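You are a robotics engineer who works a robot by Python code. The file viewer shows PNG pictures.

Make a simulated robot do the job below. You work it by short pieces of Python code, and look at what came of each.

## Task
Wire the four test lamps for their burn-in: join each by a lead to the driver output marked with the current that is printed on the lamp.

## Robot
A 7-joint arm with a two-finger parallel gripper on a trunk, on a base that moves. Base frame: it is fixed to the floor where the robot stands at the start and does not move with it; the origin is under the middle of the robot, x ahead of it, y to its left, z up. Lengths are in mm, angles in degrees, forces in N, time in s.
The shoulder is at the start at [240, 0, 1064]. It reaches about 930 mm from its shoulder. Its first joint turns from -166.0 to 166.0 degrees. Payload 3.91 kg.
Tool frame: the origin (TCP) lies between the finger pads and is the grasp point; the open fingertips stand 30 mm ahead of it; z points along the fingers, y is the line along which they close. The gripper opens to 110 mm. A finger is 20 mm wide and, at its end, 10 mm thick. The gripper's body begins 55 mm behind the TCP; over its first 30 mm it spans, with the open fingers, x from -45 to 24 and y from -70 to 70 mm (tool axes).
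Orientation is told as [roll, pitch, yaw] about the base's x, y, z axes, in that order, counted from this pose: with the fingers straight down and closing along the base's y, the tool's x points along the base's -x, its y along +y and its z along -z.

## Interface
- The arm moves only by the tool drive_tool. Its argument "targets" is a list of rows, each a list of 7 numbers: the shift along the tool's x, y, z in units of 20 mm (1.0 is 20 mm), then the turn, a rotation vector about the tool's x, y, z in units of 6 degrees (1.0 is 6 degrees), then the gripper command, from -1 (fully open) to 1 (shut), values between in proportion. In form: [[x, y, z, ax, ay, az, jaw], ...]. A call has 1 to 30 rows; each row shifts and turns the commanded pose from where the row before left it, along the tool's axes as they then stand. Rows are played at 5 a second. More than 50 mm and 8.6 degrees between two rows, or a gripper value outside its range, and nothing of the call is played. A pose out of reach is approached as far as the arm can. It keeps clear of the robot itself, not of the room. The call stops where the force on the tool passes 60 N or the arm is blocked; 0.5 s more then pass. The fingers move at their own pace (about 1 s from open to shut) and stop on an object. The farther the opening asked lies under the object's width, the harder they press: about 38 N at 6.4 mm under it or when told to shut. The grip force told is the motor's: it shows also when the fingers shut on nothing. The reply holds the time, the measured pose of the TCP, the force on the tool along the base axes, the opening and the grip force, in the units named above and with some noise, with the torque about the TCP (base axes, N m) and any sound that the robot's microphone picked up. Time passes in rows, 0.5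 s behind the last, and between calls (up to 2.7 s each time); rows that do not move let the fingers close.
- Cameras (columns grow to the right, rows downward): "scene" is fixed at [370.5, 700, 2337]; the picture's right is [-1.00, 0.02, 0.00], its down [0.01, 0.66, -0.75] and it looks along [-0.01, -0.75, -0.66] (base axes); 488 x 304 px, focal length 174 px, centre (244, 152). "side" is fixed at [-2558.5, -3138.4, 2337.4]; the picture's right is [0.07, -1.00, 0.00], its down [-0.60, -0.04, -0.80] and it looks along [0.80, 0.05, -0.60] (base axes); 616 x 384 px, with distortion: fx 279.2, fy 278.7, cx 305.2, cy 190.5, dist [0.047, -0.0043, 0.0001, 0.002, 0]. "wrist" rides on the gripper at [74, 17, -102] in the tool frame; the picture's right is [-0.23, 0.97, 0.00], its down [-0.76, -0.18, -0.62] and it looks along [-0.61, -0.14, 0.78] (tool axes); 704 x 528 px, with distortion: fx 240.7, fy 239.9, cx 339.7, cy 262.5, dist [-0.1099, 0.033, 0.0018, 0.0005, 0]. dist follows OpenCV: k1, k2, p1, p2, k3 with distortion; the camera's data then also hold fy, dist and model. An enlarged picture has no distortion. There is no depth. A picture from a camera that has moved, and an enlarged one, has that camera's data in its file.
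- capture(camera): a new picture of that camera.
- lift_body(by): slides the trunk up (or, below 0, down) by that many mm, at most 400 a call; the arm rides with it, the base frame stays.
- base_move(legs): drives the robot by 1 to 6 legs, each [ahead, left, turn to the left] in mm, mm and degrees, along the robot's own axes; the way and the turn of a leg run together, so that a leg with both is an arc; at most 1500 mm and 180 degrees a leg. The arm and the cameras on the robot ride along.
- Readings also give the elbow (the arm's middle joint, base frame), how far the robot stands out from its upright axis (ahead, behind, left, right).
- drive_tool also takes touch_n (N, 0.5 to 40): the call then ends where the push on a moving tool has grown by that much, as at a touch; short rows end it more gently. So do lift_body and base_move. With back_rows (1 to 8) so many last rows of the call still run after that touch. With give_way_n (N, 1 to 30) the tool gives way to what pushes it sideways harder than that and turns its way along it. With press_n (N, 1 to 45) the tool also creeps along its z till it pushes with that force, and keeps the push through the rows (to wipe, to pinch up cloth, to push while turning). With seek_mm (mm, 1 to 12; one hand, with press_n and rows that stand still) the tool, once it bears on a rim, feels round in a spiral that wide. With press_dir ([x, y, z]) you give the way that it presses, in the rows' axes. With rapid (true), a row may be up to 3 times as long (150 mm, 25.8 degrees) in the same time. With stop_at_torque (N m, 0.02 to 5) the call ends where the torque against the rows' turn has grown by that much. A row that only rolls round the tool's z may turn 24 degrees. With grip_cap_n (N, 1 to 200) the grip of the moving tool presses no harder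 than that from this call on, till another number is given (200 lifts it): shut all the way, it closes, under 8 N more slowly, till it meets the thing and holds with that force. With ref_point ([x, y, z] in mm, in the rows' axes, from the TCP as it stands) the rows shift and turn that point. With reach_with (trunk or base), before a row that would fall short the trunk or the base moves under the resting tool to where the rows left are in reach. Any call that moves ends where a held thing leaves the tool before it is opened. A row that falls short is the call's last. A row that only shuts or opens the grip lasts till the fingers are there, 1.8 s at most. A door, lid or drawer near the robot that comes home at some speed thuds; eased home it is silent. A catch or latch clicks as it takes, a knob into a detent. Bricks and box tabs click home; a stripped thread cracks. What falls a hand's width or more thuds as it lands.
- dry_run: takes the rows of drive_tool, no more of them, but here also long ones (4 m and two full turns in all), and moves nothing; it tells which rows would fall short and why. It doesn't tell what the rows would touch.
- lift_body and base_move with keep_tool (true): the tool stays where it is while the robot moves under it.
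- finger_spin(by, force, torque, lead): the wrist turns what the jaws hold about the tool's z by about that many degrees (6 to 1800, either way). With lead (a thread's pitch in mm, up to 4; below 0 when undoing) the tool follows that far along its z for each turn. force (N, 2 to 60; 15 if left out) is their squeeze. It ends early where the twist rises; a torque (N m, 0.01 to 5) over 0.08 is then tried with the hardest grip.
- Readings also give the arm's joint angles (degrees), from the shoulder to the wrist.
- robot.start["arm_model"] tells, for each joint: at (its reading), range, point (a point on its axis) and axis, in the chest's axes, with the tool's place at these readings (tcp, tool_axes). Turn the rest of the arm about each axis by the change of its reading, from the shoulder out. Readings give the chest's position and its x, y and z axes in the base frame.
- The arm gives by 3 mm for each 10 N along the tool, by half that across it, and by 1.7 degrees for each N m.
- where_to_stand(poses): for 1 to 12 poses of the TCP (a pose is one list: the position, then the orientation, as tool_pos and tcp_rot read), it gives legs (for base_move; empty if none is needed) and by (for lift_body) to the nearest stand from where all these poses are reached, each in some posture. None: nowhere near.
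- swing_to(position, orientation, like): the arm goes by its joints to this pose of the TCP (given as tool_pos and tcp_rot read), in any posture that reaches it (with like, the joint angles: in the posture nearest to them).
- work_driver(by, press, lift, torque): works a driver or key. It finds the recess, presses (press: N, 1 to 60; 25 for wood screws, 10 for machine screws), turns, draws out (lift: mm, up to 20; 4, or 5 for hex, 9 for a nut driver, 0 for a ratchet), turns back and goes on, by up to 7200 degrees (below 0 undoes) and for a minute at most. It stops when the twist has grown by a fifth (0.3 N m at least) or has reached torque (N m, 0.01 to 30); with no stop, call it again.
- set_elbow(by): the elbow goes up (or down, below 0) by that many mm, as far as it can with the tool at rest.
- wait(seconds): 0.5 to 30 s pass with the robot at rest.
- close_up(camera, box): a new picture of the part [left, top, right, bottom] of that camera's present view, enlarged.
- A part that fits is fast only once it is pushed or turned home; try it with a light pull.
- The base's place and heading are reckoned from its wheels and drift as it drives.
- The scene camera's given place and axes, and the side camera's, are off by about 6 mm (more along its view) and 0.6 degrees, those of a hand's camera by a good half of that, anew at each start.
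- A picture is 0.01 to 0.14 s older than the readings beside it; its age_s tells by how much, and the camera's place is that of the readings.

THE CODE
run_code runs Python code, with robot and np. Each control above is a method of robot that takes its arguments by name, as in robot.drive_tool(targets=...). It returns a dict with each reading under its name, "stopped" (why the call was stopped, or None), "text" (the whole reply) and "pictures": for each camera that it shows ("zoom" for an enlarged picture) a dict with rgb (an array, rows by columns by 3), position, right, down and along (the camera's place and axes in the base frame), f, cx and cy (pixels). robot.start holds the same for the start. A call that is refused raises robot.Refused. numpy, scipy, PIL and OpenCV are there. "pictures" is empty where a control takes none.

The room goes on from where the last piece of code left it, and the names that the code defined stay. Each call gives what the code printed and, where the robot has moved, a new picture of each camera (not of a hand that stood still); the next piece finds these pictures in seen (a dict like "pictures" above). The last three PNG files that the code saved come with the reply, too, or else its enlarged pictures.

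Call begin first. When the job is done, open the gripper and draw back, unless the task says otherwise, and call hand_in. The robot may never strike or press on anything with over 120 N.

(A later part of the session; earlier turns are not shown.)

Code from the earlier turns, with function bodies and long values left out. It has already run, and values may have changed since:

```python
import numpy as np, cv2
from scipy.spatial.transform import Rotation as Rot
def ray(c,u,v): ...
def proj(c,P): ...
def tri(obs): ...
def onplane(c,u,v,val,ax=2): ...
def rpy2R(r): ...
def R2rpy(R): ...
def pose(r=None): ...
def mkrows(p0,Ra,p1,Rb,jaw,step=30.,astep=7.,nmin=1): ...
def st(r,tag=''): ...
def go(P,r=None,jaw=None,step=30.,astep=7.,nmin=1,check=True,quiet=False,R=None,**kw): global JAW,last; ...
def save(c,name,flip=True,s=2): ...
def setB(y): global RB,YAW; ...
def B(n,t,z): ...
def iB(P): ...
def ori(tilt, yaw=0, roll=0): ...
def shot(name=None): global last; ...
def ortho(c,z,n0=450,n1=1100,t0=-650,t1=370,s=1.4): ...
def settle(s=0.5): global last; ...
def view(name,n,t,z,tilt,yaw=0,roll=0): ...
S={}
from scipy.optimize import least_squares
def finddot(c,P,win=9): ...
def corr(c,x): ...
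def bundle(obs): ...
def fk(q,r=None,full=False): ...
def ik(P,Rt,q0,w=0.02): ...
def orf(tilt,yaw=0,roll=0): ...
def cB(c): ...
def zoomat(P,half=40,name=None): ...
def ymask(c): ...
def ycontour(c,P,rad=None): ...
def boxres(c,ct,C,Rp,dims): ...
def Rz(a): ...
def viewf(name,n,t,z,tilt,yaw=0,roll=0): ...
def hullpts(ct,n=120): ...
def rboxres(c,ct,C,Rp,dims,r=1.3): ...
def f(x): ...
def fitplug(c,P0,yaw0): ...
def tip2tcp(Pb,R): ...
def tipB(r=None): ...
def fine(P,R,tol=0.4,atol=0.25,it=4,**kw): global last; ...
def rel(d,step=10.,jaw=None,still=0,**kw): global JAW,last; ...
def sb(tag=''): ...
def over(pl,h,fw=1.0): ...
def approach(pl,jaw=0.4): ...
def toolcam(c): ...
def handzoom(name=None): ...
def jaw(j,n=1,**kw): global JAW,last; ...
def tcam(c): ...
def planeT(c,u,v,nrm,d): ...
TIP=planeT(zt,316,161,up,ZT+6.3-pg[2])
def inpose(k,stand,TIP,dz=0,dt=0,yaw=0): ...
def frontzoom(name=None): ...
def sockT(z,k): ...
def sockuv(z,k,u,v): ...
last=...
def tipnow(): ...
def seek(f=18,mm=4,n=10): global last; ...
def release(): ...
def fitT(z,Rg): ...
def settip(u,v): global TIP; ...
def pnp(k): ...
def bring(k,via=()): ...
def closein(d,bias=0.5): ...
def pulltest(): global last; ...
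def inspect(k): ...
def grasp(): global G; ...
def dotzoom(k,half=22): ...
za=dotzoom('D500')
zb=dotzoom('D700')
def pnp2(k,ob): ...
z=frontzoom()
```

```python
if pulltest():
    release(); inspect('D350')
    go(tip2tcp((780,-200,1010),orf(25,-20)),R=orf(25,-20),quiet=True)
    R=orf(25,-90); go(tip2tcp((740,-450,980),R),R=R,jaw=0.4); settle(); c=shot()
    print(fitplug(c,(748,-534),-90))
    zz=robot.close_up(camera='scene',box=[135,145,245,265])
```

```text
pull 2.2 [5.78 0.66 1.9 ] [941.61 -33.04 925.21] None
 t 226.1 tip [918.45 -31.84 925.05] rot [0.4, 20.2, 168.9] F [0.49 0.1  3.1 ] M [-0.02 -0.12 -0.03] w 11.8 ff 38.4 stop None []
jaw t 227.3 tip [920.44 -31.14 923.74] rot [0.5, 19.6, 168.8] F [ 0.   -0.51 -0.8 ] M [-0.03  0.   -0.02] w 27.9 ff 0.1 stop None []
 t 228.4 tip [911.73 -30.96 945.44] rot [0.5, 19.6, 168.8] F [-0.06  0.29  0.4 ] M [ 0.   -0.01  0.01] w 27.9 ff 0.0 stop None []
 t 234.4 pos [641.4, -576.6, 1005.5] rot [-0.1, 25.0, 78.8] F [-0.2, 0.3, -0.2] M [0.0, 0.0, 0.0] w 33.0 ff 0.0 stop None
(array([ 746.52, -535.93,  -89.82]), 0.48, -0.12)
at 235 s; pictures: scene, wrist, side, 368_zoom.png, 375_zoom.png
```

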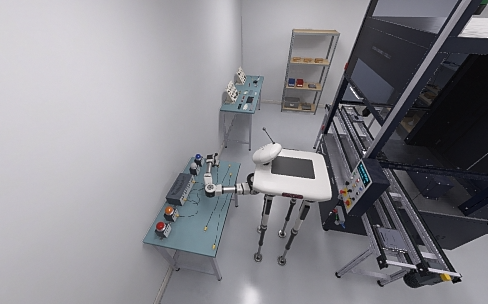

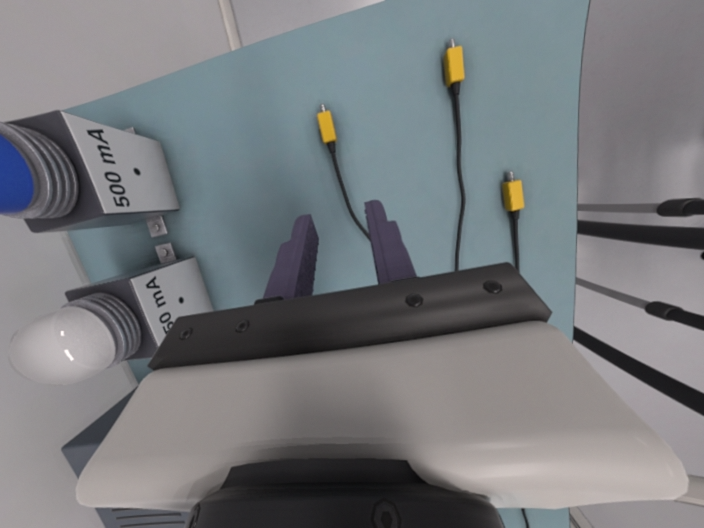

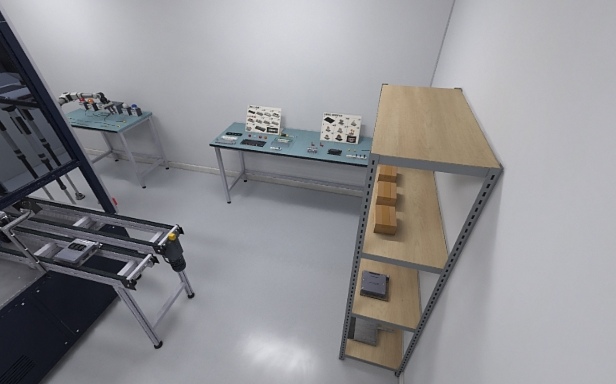

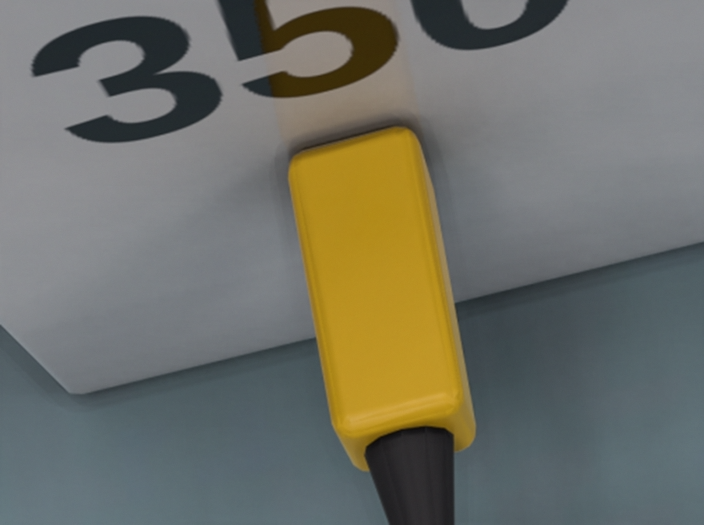

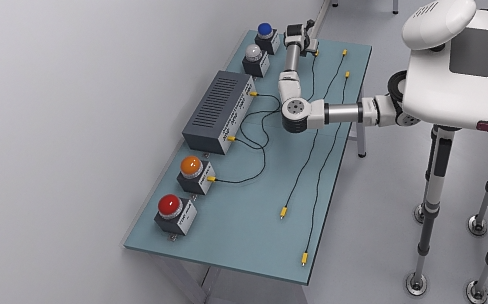

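```python
pl=approach([746.5,-535.9,-89.8]); grasp()
```

```text
plug [ 746.91 -534.67  -88.56] 0.14 -0.32
(array([-0.93, -1.35, -0.09]), 0.21)
 t 241.8 tip [ 748.53 -535.35  884.53] rot [-0.1, 25.1, 80.3] F [-0.04  0.2   0.3 ] M [ 0.    0.   -0.02] w 33.0 ff 0.1 stop None []
by size (array([ 3.34,  2.11, 27.6 ,  0.56]), 0.12)
jaw t 242.6 tip [ 748.51 -535.25  884.53] rot [-0.1, 25.1, 80.3] F [-0.31  0.04  0.5 ] M [-0.01  0.01  0.03] w 16.9 ff 0.0 stop None []
jaw t 243.6 tip [ 748.51 -535.25  884.43] rot [-0.1, 25.1, 80.3] F [-0.45 -0.3   0.5 ] M [-0.    0.01  0.02] w 11.9 ff 38.3 stop None []
 t 245.1 tip [ 748.44 -534.38  924.51] rot [0.1, 25.0, 80.3] F [ 0.35 -0.23 -0.6 ] M [-0.01 -0.    0.03] w 11.9 ff 37.3 stop None []
at 245 s; pictures: scene, wrist, side, 381_zoom.png, 390_zoom.png, 394_zoom.png
```

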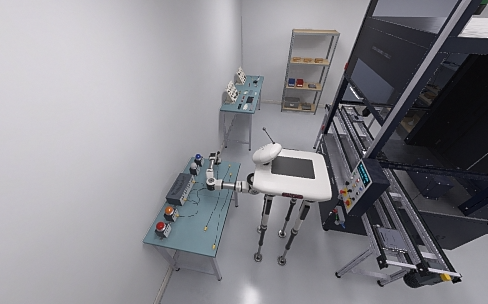

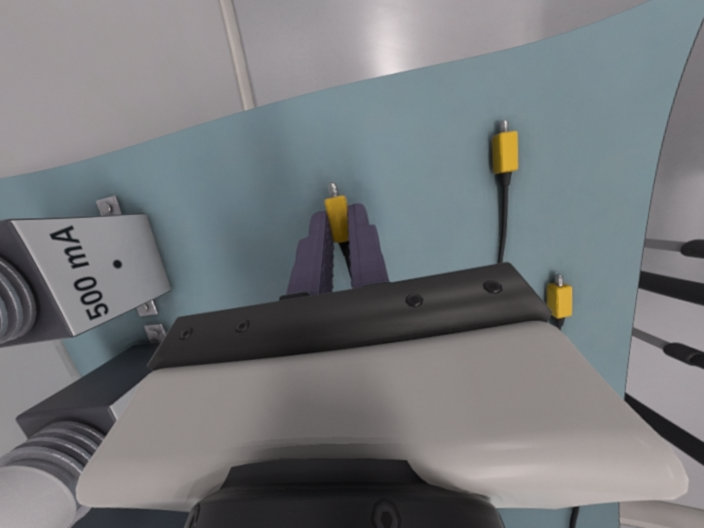

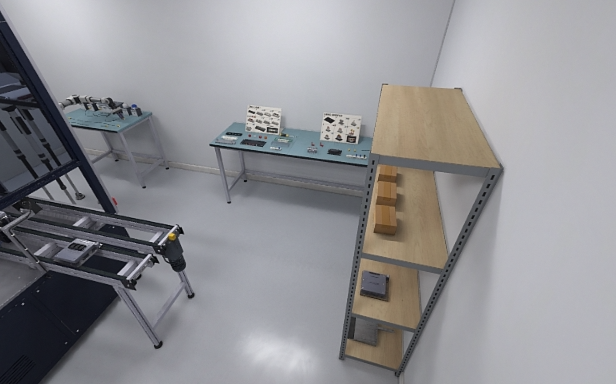

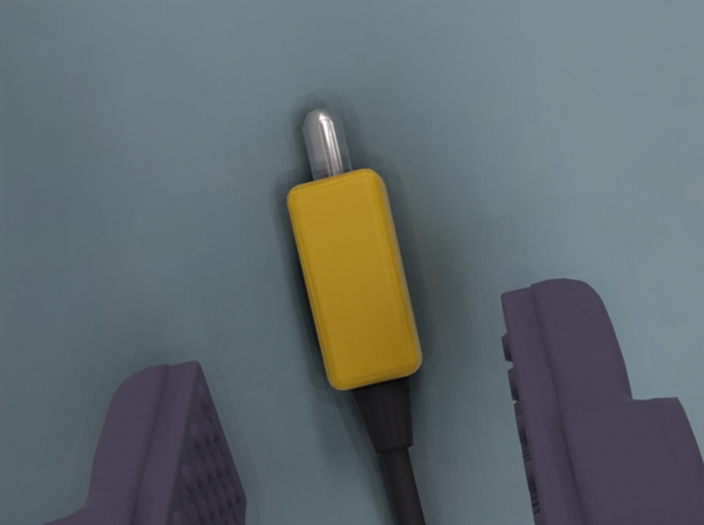

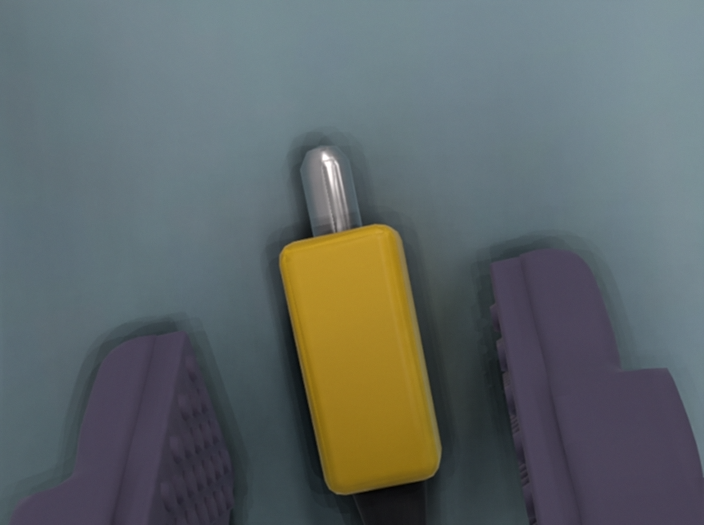

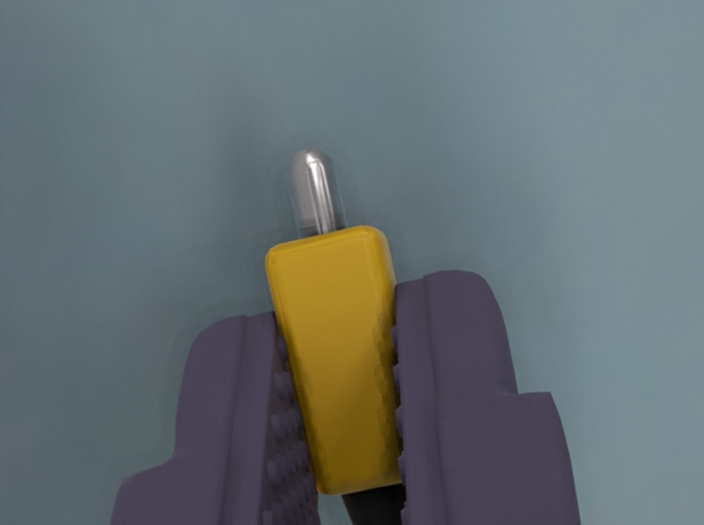

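```python
settip(310,149)
def near(k,d,bias=2.3):
    rel((d[0]-9,d[1],d[2]+bias),step=5,still=2); print(tipnow()); z=frontzoom()
    print('pred',proj(tcam(z),rpy2R(z['tr']).T@(S[k]-z['tp'])),'tip px',proj(tcam(z),TIP)); return z
d=bring('L350',via=[((770,-460,945),-55)]); z=near('L350',d)
```

```text
TIP [23.97  1.23 37.22]
 t 250.4 tip [ 874.2  -399.36  918.31] rot [-0.2, 25.0, 168.3] F [ 0.26 -0.25  0.  ] M [-0.03  0.   -0.02] w 11.7 ff 37.9 stop None []
['D700', 'L500', 'L350'] corr [ 0.25  0.74 -0.75] [ 0.02  0.01 -0.02] res 0.2 tip->sock [34.12 -0.79  1.82]
sock px [  6.1 308.3  74.4 656. ] pred 302.2 73.5 tip->sock [34.05 -0.86  1.06]
 t 252.1 tip [ 899.31 -399.39  922.01] rot [-0.2, 25.0, 168.3] F [ 0.2  -0.47 -0.6 ] M [ 0.01 -0.01 -0.02] w 11.7 ff 38.2 stop None []
[ 924.08 -400.71  925.59]
pred [345.56 264.95] tip px [356.73 327.62]
at 252 s; pictures: scene, wrist, side, 404_zoom.png, 406_zoom.png
```

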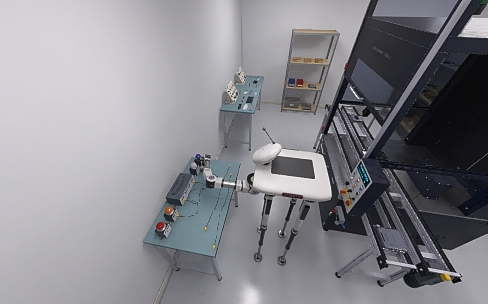

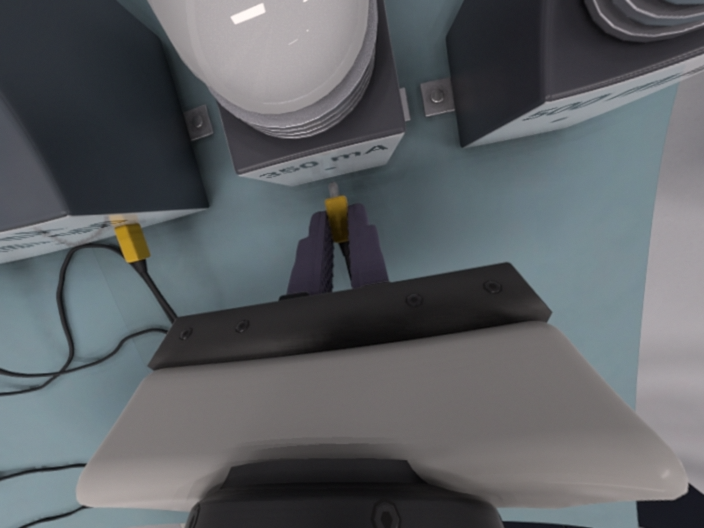

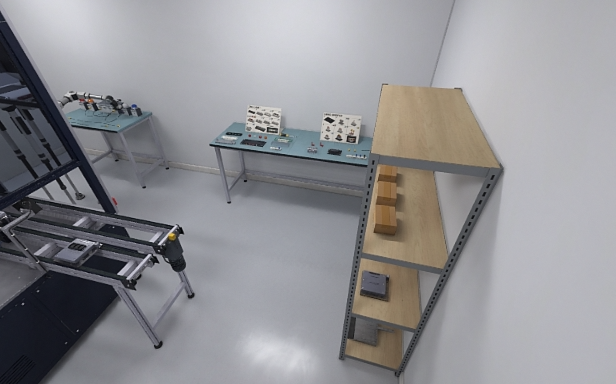

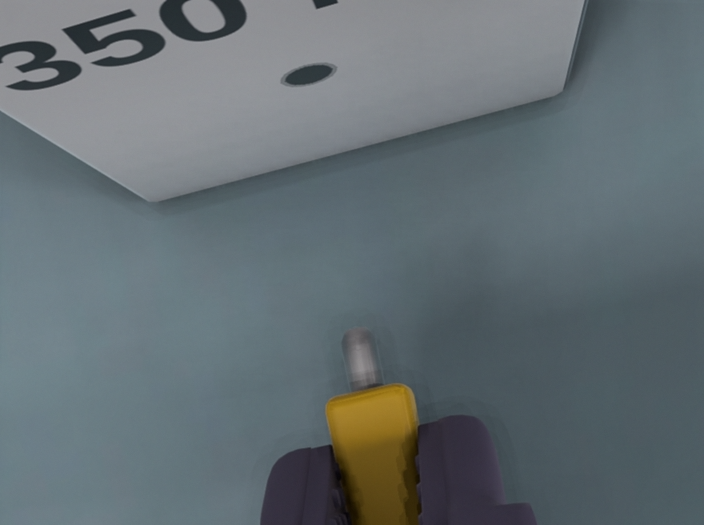

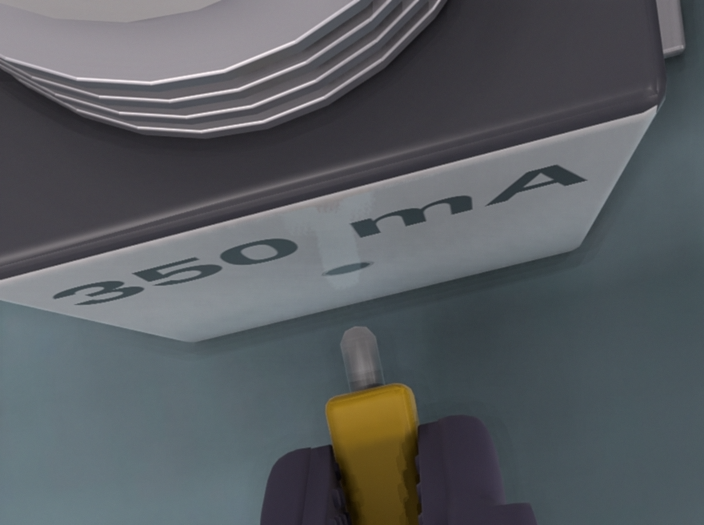

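```python
def insert(k,z,u,v,bias=2.3):
    d=sockuv(z,k,u,v); print('d',d)
    rel((d[0]-5,d[1],d[2]+bias if abs(d[2]+bias)>0.6 else 0),step=2,still=2); n0=tipnow()[0]; print(tipnow())
    rel((14,0,0),step=1,touch_n=7); print(tipnow(),last.get('heard')); frontzoom()
def pushhome():
    F=iB(last['force'])
    if np.hypot(F[1],F[2])>2: rel((0,0.3*F[1],0.3*F[2]),step=1,still=2)
    rel((min(943-tipnow()[0]+5,14),0,0),step=0.8,touch_n=20); print(tipnow(),last.get('heard')); frontzoom()
insert('L350',z,347.5,268.5)
```

```text
d [ 8.72 -0.2  -2.64]
 t 253.0 tip [ 904.25 -400.12  920.21] rot [-0.2, 25.0, 168.3] F [-0.16  0.27 -1.1 ] M [-0.03 -0.03 -0.01] w 11.7 ff 38.1 stop None []
[ 929.03 -401.45  923.79]
 t 255.7 tip [ 910.99 -400.9   923.08] rot [-0.3, 25.3, 168.2] F [ 1.73 -0.47  1.7 ] M [ 0.02 -0.1   0.01] w 11.7 ff 37.8 stop stopped in row 11: the force on the tool changed by as much as was asked; the commanded pose now lies on the row's line, as far along as the tool got []
[ 935.74 -402.26  926.79] None
at 256 s; pictures: scene, wrist, side, 410_zoom.png
```

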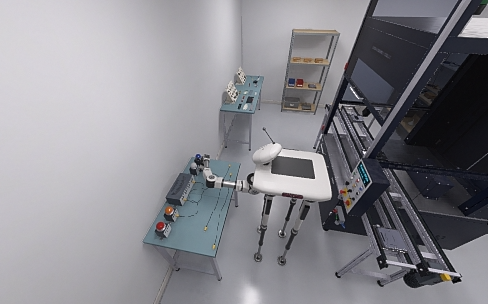

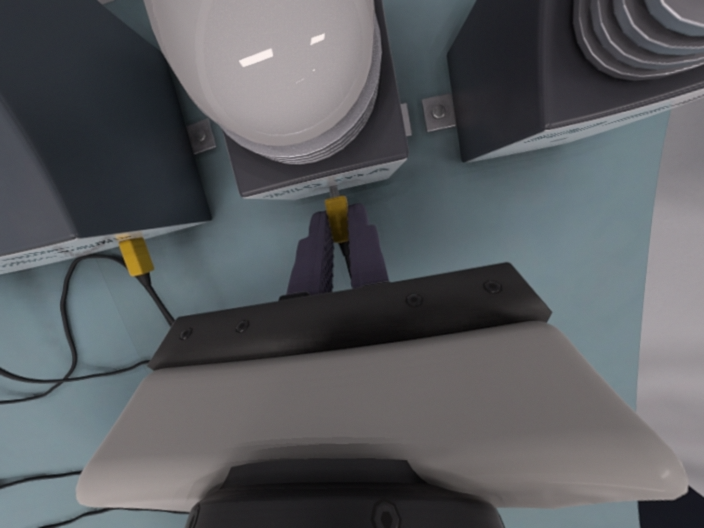

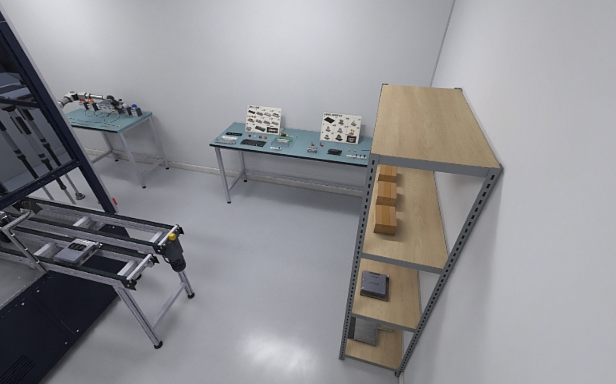

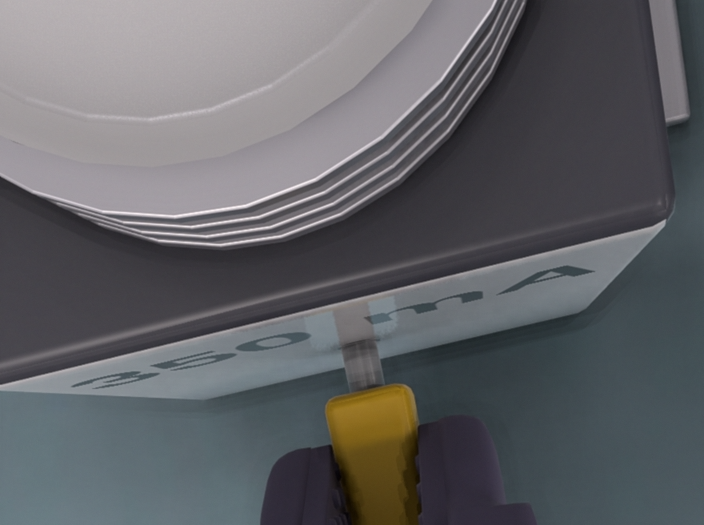

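```python
def pushhome():
    F=iB(last['force'])
    if np.hypot(F[1],F[2])>2: rel((0,0.3*F[1],0.3*F[2]),step=1,still=2)
    rel((min(943-tipnow()[0]+5,14),0,0),step=0.8,touch_n=20); h=last.get('heard'); print(tipnow(),h); frontzoom(); return h=='snap'
if pushhome() and pulltest():
    release(); inspect('L350')
    go(tip2tcp((740,-400,1010),orf(25,-20)),R=orf(25,-20),quiet=True)
    R=orf(25,-90); go(tip2tcp((640,-480,980),R),R=R,jaw=0.4); settle(); c=shot()
    print(fitplug(c,(627,-560),-90))
    zz=robot.close_up(camera='scene',box=[135,145,245,265])
```

```text
t 259.1 tip [ 916.93 -400.7   922.54] rot [-0.1, 24.2, 168.3] F [-13.63   0.31   2.3 ] M [0.   0.25 0.  ] w 11.7 ff 37.3 stop None [('heard', 'snap')]
[ 941.75 -402.03  925.77] snap
  pull 3.0 [-3.1  -1.34  1.3 ] [ 941.73 -401.94  925.83] None
  pull 5.0 [-0.76 -0.26  1.8 ] [ 941.66 -402.05  925.83] None
  pull 6.3 [ 1.61 -1.92  3.6 ] [ 941.61 -402.23  925.86] None
  pull 7.0 [ 3.55 -2.44  1.7 ] [ 941.59 -402.13  925.86] None
 t 263.6 tip [ 916.83 -400.73  922.23] rot [0.1, 25.1, 168.2] F [ 1.85 -2.58  3.8 ] M [-0.06 -0.11 -0.04] w 11.7 ff 38.5 stop None []
jaw t 265.2 tip [ 916.85 -400.83  922.23] rot [0.1, 25.1, 168.2] F [ 0.12 -0.08 -1.  ] M [ 0.01 -0.03 -0.04] w 27.5 ff 0.1 stop None []
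 t 266.4 tip [ 908.43 -399.57  943.13] rot [0.1, 25.1, 168.2] F [-0.02  0.61  0.5 ] M [ 0.01 -0.01  0.01] w 27.5 ff 0.0 stop None []
 t 272.2 pos [534.8, -585.3, 1011.5] rot [0.1, 24.9, 78.8] F [0.1, 0.2, -0.1] M [0.0, 0.02, 0.0] w 32.9 ff 0.0 stop None
(array([ 623.32, -562.01,  -93.65]), 0.53, 0.06)
at 273 s; pictures: scene, wrist, side, 413_zoom.png, 425_zoom.png, 432_zoom.png
```

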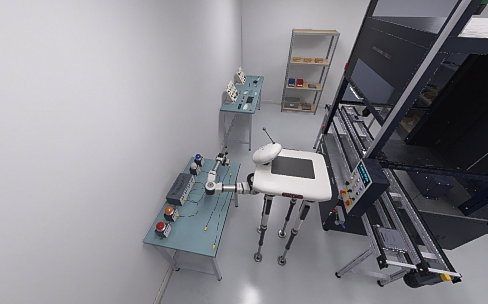

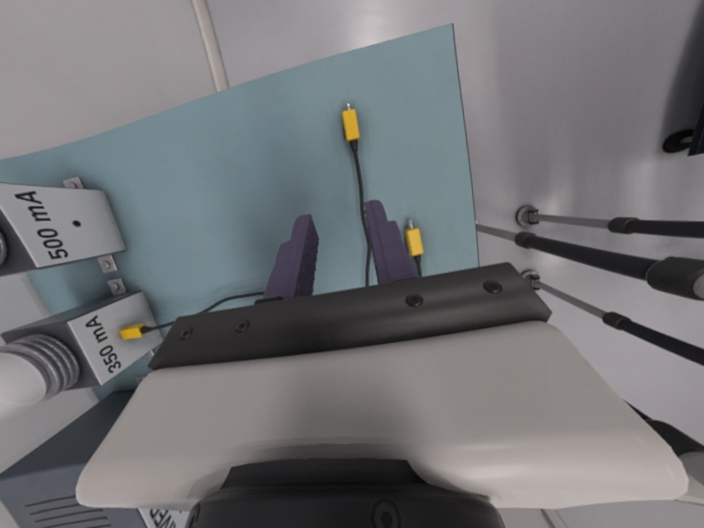

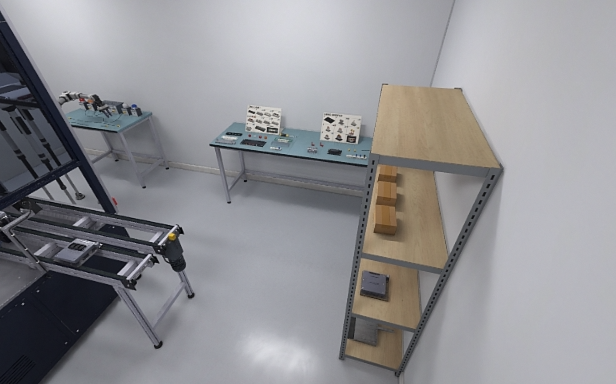

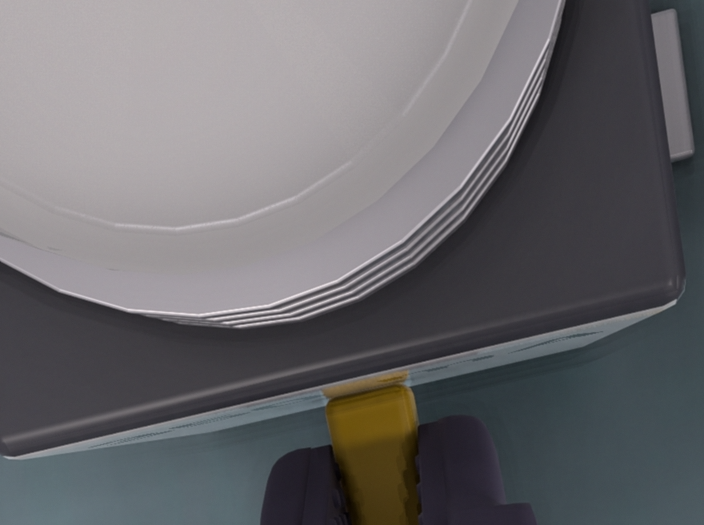

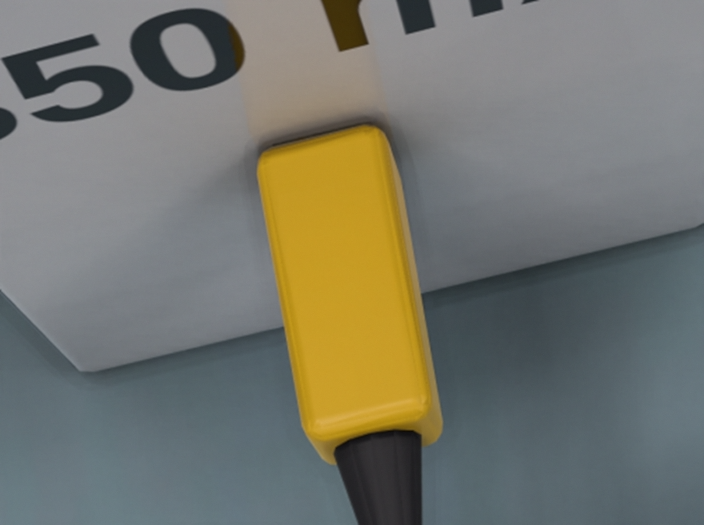

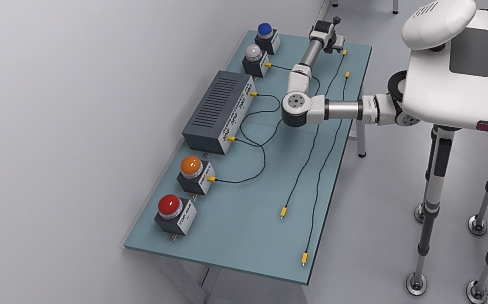

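```python
go(tip2tcp((700,-200,1020),orf(25,0)),R=orf(25,0),quiet=True)
R=orf(25,90); go(tip2tcp((660,70,990),R),R=R,jaw=0.4); settle(); c=shot(); print(last['joint angles'])
f=fitplug(c,(640,140),90); print(f)
pl=approach(f[0]); grasp()
```

```text
t 279.0 pos [657.2, -73.2, 1018.9] rot [0.0, 25.1, -100.9] F [-0.1, -0.6, -0.5] M [0.05, 0.02, -0.01] w 32.9 ff 0.0 stop None
[-79.7, 110.8, 89.8, 126.5, 90.5, 96.0, -136.1]
(array([650.38, 176.94,  87.82]), 0.46, -0.23)
plug [649.65 178.02  88.07] 0.14 -0.29
(array([-0.87,  2.07, -0.09]), 0.25)
 t 286.8 tip [649.78 177.43 884.37] rot [-0.3, 24.8, -103.8] F [ 0.71  0.04 -0.5 ] M [-0.02  0.03 -0.02] w 32.9 ff 0.1 stop None []
by size (array([ 1.19, -0.16, 27.55,  0.28]), 0.14)
jaw t 287.6 tip [649.78 177.43 884.37] rot [-0.3, 24.8, -103.8] F [-0.41 -0.49 -0.4 ] M [ 0.01  0.   -0.03] w 16.6 ff 0.1 stop None []
jaw t 288.6 tip [649.78 177.43 884.37] rot [-0.3, 24.8, -103.8] F [1.18 0.24 0.  ] M [ 0.02 -0.03  0.02] w 11.4 ff 37.9 stop None []
 t 290.1 tip [649.3  177.23 926.87] rot [-0.3, 24.8, -103.8] F [0.18 0.14 0.5 ] M [ 0.02 -0.01  0.02] w 11.4 ff 38.3 stop None []
at 290 s; pictures: scene, wrist, side, 444_zoom.png, 453_zoom.png, 457_zoom.png
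```

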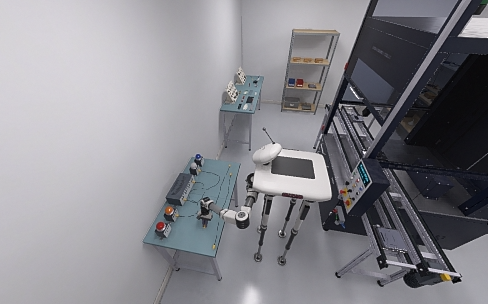

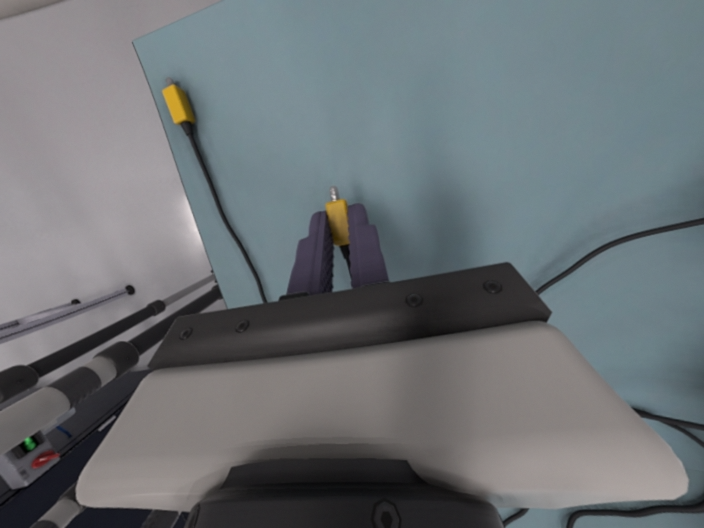

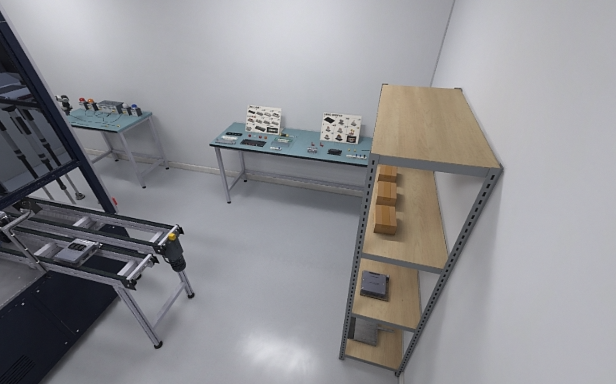

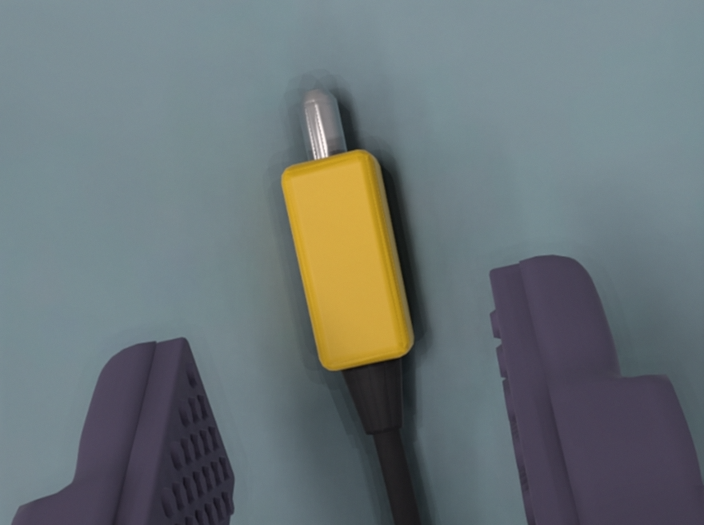

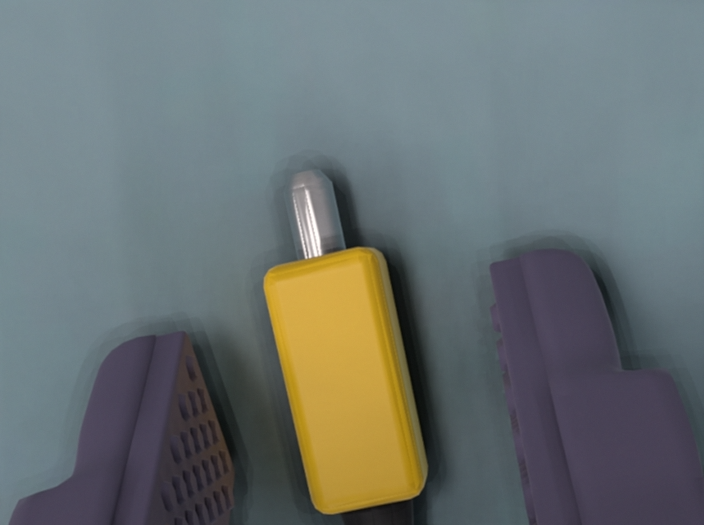

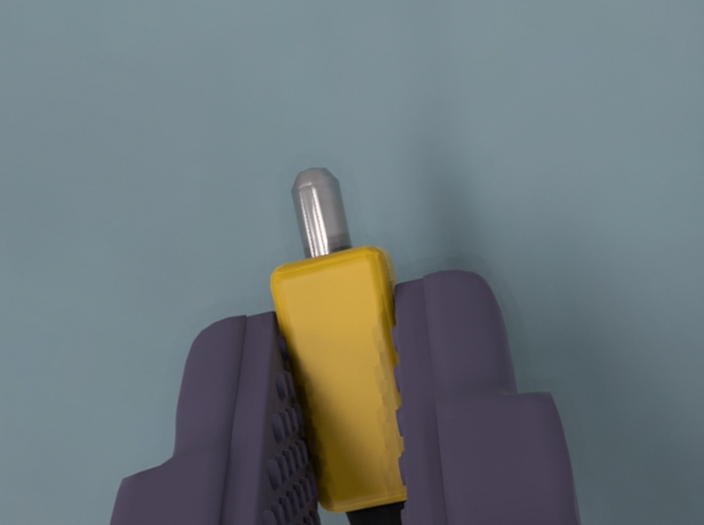

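```python
settip(314,168)
d=bring('D500',via=[((720,110,960),65),((790,-60,965),20)]); z=near('D500',d,bias=2.5)
```

```text
TIP [21.88  1.14 37.2 ]
 t 297.9 tip [875.79 -98.88 920.06] rot [-0.3, 25.2, 168.2] F [-0.08  0.39 -0.1 ] M [ 0.02 -0.01  0.01] w 11.9 ff 38.0 stop None []
['D500', 'D700'] corr [0.57 0.54 1.09] [-0.02 -0.02  0.04] res 0.2 tip->sock [34.31 -0.44 -0.86]
sock px [ 10.8 312.3  96.6 611. ] pred 304.7 88.9 tip->sock [33.67 -0.7   0.25]
 t 299.5 tip [903.63 -98.54 921.58] rot [-0.3, 25.3, 168.3] F [-0.16 -0.24 -0.7 ] M [ 0.   -0.05  0.04] w 11.9 ff 37.3 stop None []
[926.48 -99.76 924.42]
pred [352.17 293.13] tip px [359.61 341.31]
at 300 s; pictures: scene, wrist, side, 469_zoom.png, 471_zoom.png
```

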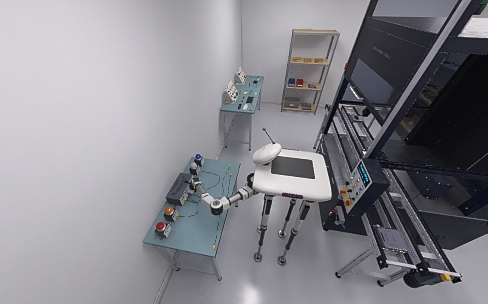

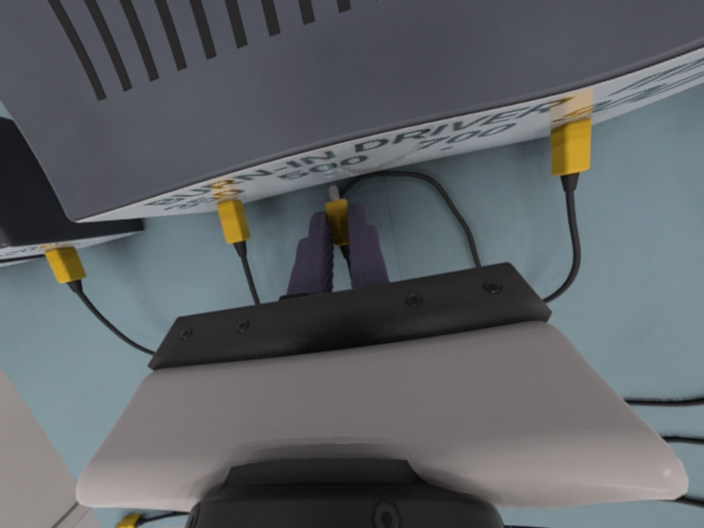

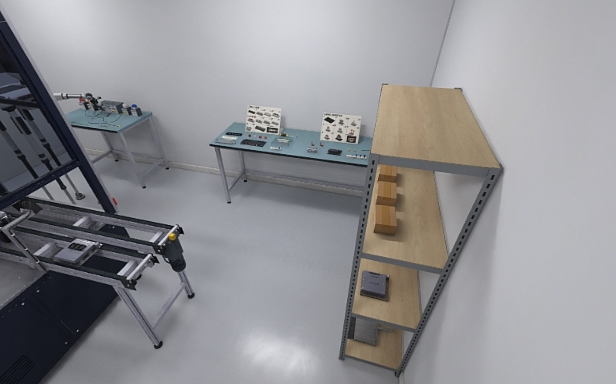

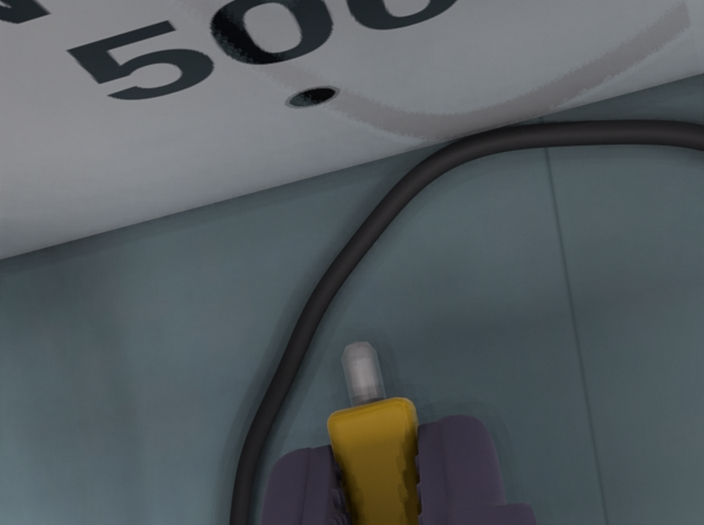

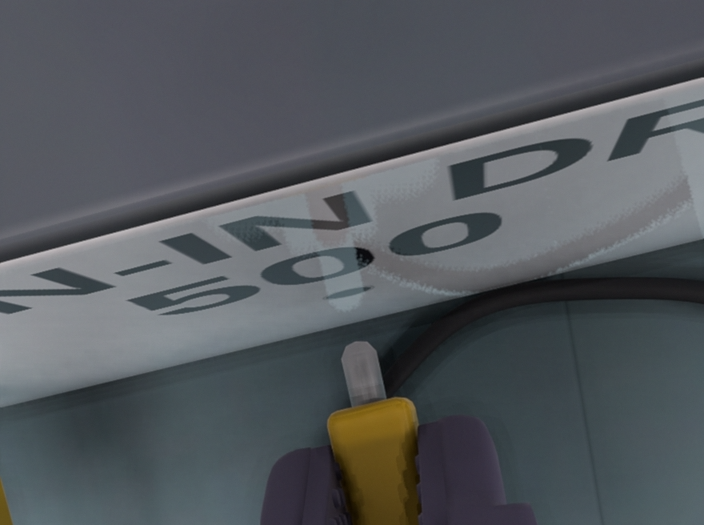

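```python
insert('D500',z,350,292.5,bias=2.4)
```

```text
d [ 7.21  0.04 -1.31]
 t 300.4 tip [ 904.28 -100.25  923.23] rot [-0.3, 25.1, 168.2] F [ 0.12 -0.08 -0.5 ] M [-0.01 -0.   -0.03] w 11.9 ff 37.8 stop None []
[ 927.15 -101.5   925.99]
 t 303.5 tip [ 914.05 -100.78  924.02] rot [-0.3, 24.6, 168.2] F [-0.45 -1.31 -0.8 ] M [-0.02  0.04 -0.01] w 11.9 ff 37.7 stop stopped in row 13: the force on the tool changed by as much as was asked; the commanded pose now lies on the row's line, as far along as the tool got []
[ 936.93 -102.03  926.58] None
at 303 s; pictures: scene, wrist, side, 475_zoom.png
```

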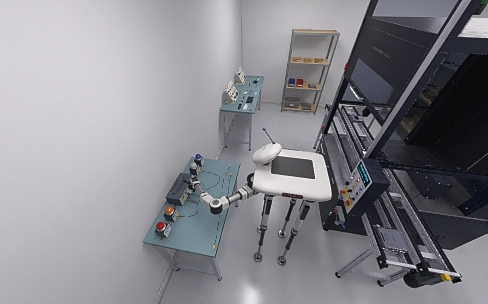

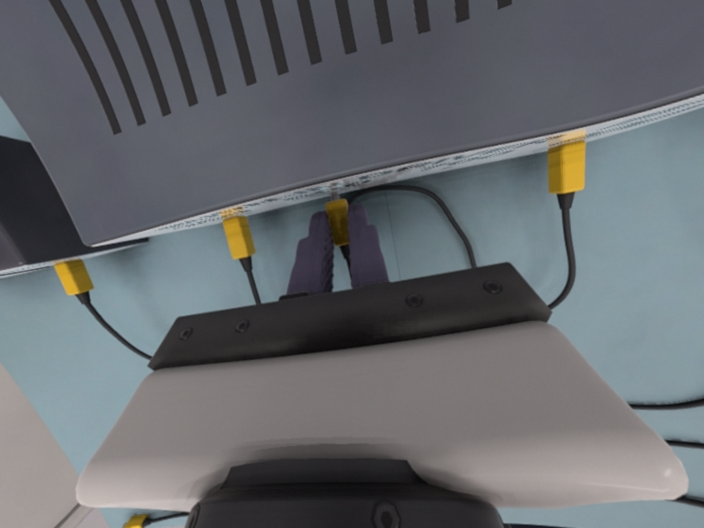

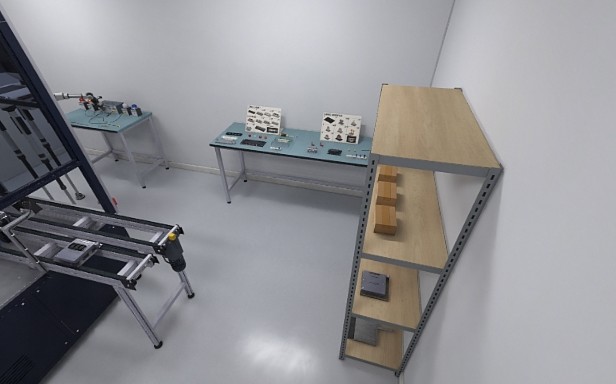

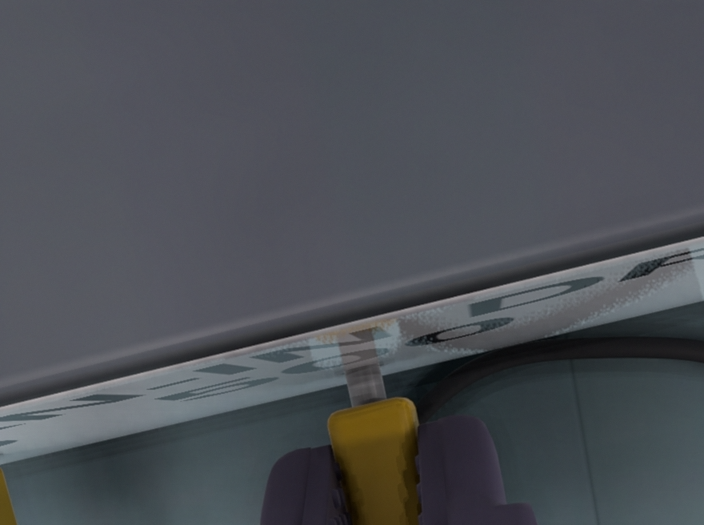

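```python
if pushhome() and pulltest():
    release(); inspect('D500')
    go(tip2tcp((740,-300,1010),orf(25,-20)),R=orf(25,-20),quiet=True)
    R=orf(25,-90); go(tip2tcp((640,-480,980),R),R=R,jaw=0.4); settle(); c=shot()
    print(fitplug(c,(627,-560),-90))
    zz=robot.close_up(camera='scene',box=[135,145,245,265])
```

```text
t 306.4 tip [ 919.86 -101.27  923.94] rot [-0.2, 24.2, 168.1] F [-15.     0.54  -2.  ] M [ 0.01  0.39 -0.06] w 11.9 ff 37.5 stop None [('heard', 'snap')]
[ 942.76 -102.58  926.34] snap
  pull 3.0 [-8.51 -0.8  -2.7 ] [ 942.64 -102.49  926.24] None
  pull 6.0 [-0.7  -0.55 -2.6 ] [ 942.68 -102.51  926.31] None
  pull 7.3 [ 5.03 -2.15 -3.2 ] [ 942.78 -102.37  926.52] None
 t 310.2 tip [ 919.9  -101.19  923.66] rot [-0.1, 25.2, 168.2] F [ 1.98 -0.21 -0.6 ] M [ 0.01 -0.01 -0.01] w 11.9 ff 38.4 stop None []
jaw t 311.4 tip [ 918.09 -100.98  924.08] rot [-0.2, 25.3, 168.3] F [-0.47  0.31  0.5 ] M [-0.03  0.03 -0.03] w 27.7 ff 0.0 stop None []
 t 312.4 tip [ 909.3  -100.46  946.38] rot [-0.1, 25.3, 168.3] F [-0.65  0.18  0.1 ] M [-0.02 -0.02 -0.01] w 27.7 ff 0.0 stop None []
 t 318.8 pos [532.6, -584.8, 1006.1] rot [0.0, 25.2, 78.1] F [-0.6, -0.1, 0.0] M [-0.01, 0.02, -0.01] w 32.5 ff 0.1 stop None
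(array([ 622.25, -561.56,  -93.3 ]), 0.54, -0.02)
at 319 s; pictures: scene, wrist, side, 478_zoom.png, 489_zoom.png, 496_zoom.png
```

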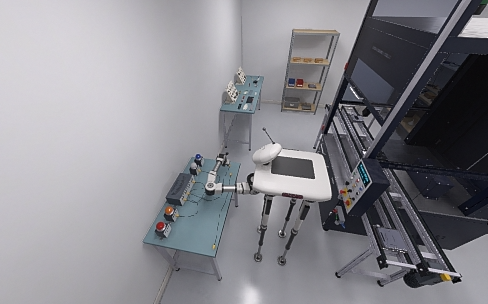

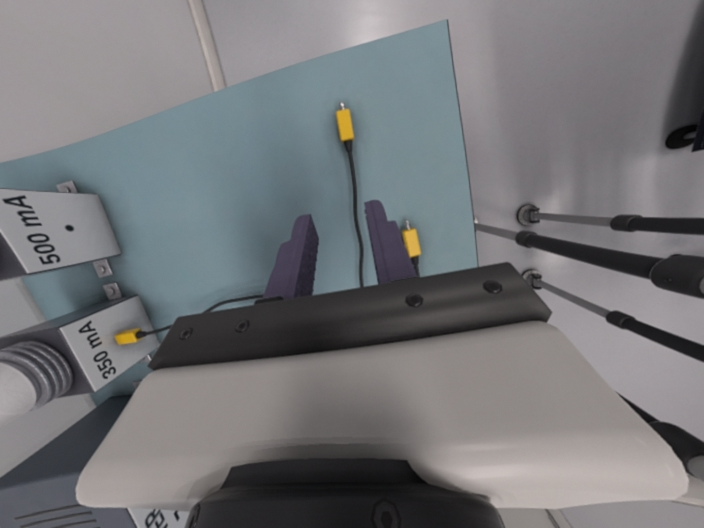

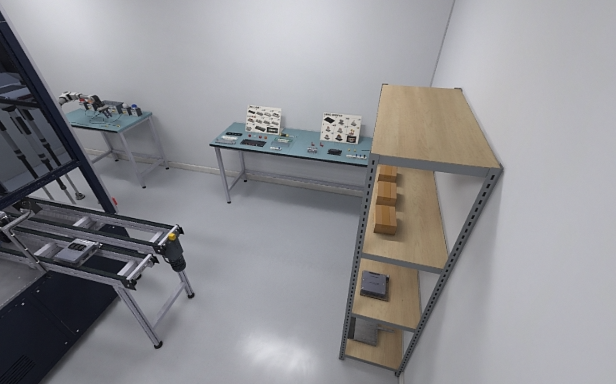

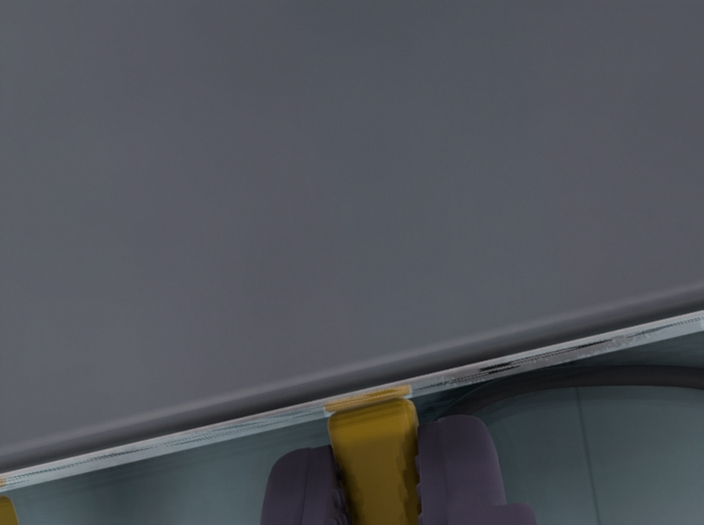

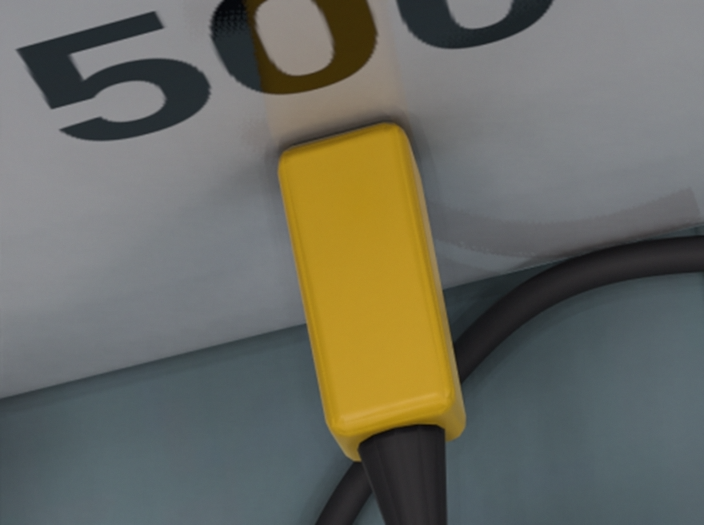

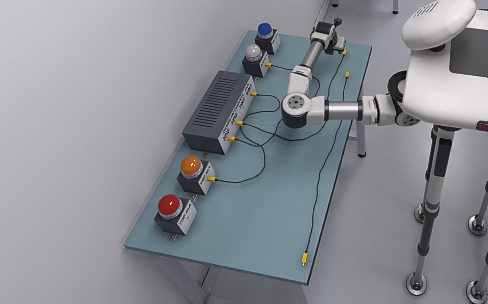

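```python
pl=approach([623,-561.5,-93.3]); grasp()
```

```text
plug [ 622.35 -563.59  -92.56] 0.14 -0.28
(array([-0.52,  0.3 ,  0.31]), 0.62)
 t 326.2 tip [ 621.79 -565.67  887.63] rot [-0.1, 25.1, 76.0] F [-0.06  0.29 -0.2 ] M [ 0.04 -0.   -0.02] w 32.5 ff 0.0 stop None []
by size (array([-0.68,  0.11, 29.57,  0.08]), 0.12)
 t 327.2 tip [ 623.12 -564.69  885.53] rot [-0.1, 25.1, 76.0] F [-0.02  0.1  -0.3 ] M [ 0.03 -0.01  0.03] w 32.5 ff 0.1 stop None []
by size (array([ 0.51,  1.04, 27.74,  0.04]), 0.11)
jaw t 328.5 tip [ 623.02 -564.71  885.63] rot [-0.1, 25.1, 76.0] F [-0.12  0.08 -0.2 ] M [-0.01 -0.01 -0.01] w 16.4 ff 0.1 stop None []
jaw t 329.5 tip [ 623.02 -564.71  885.53] rot [-0.1, 25.1, 76.0] F [ 0.47 -0.31 -0.1 ] M [-0.03  0.01  0.01] w 11.9 ff 38.0 stop None []
 t 331.0 tip [ 623.59 -563.98  924.23] rot [-0.1, 25.1, 76.0] F [ 0.14 -0.69 -1.3 ] M [-0.02 -0.01  0.04] w 11.9 ff 37.4 stop None []
at 331 s; pictures: scene, wrist, side, 511_zoom.png, 514_zoom.png, 518_zoom.png
```

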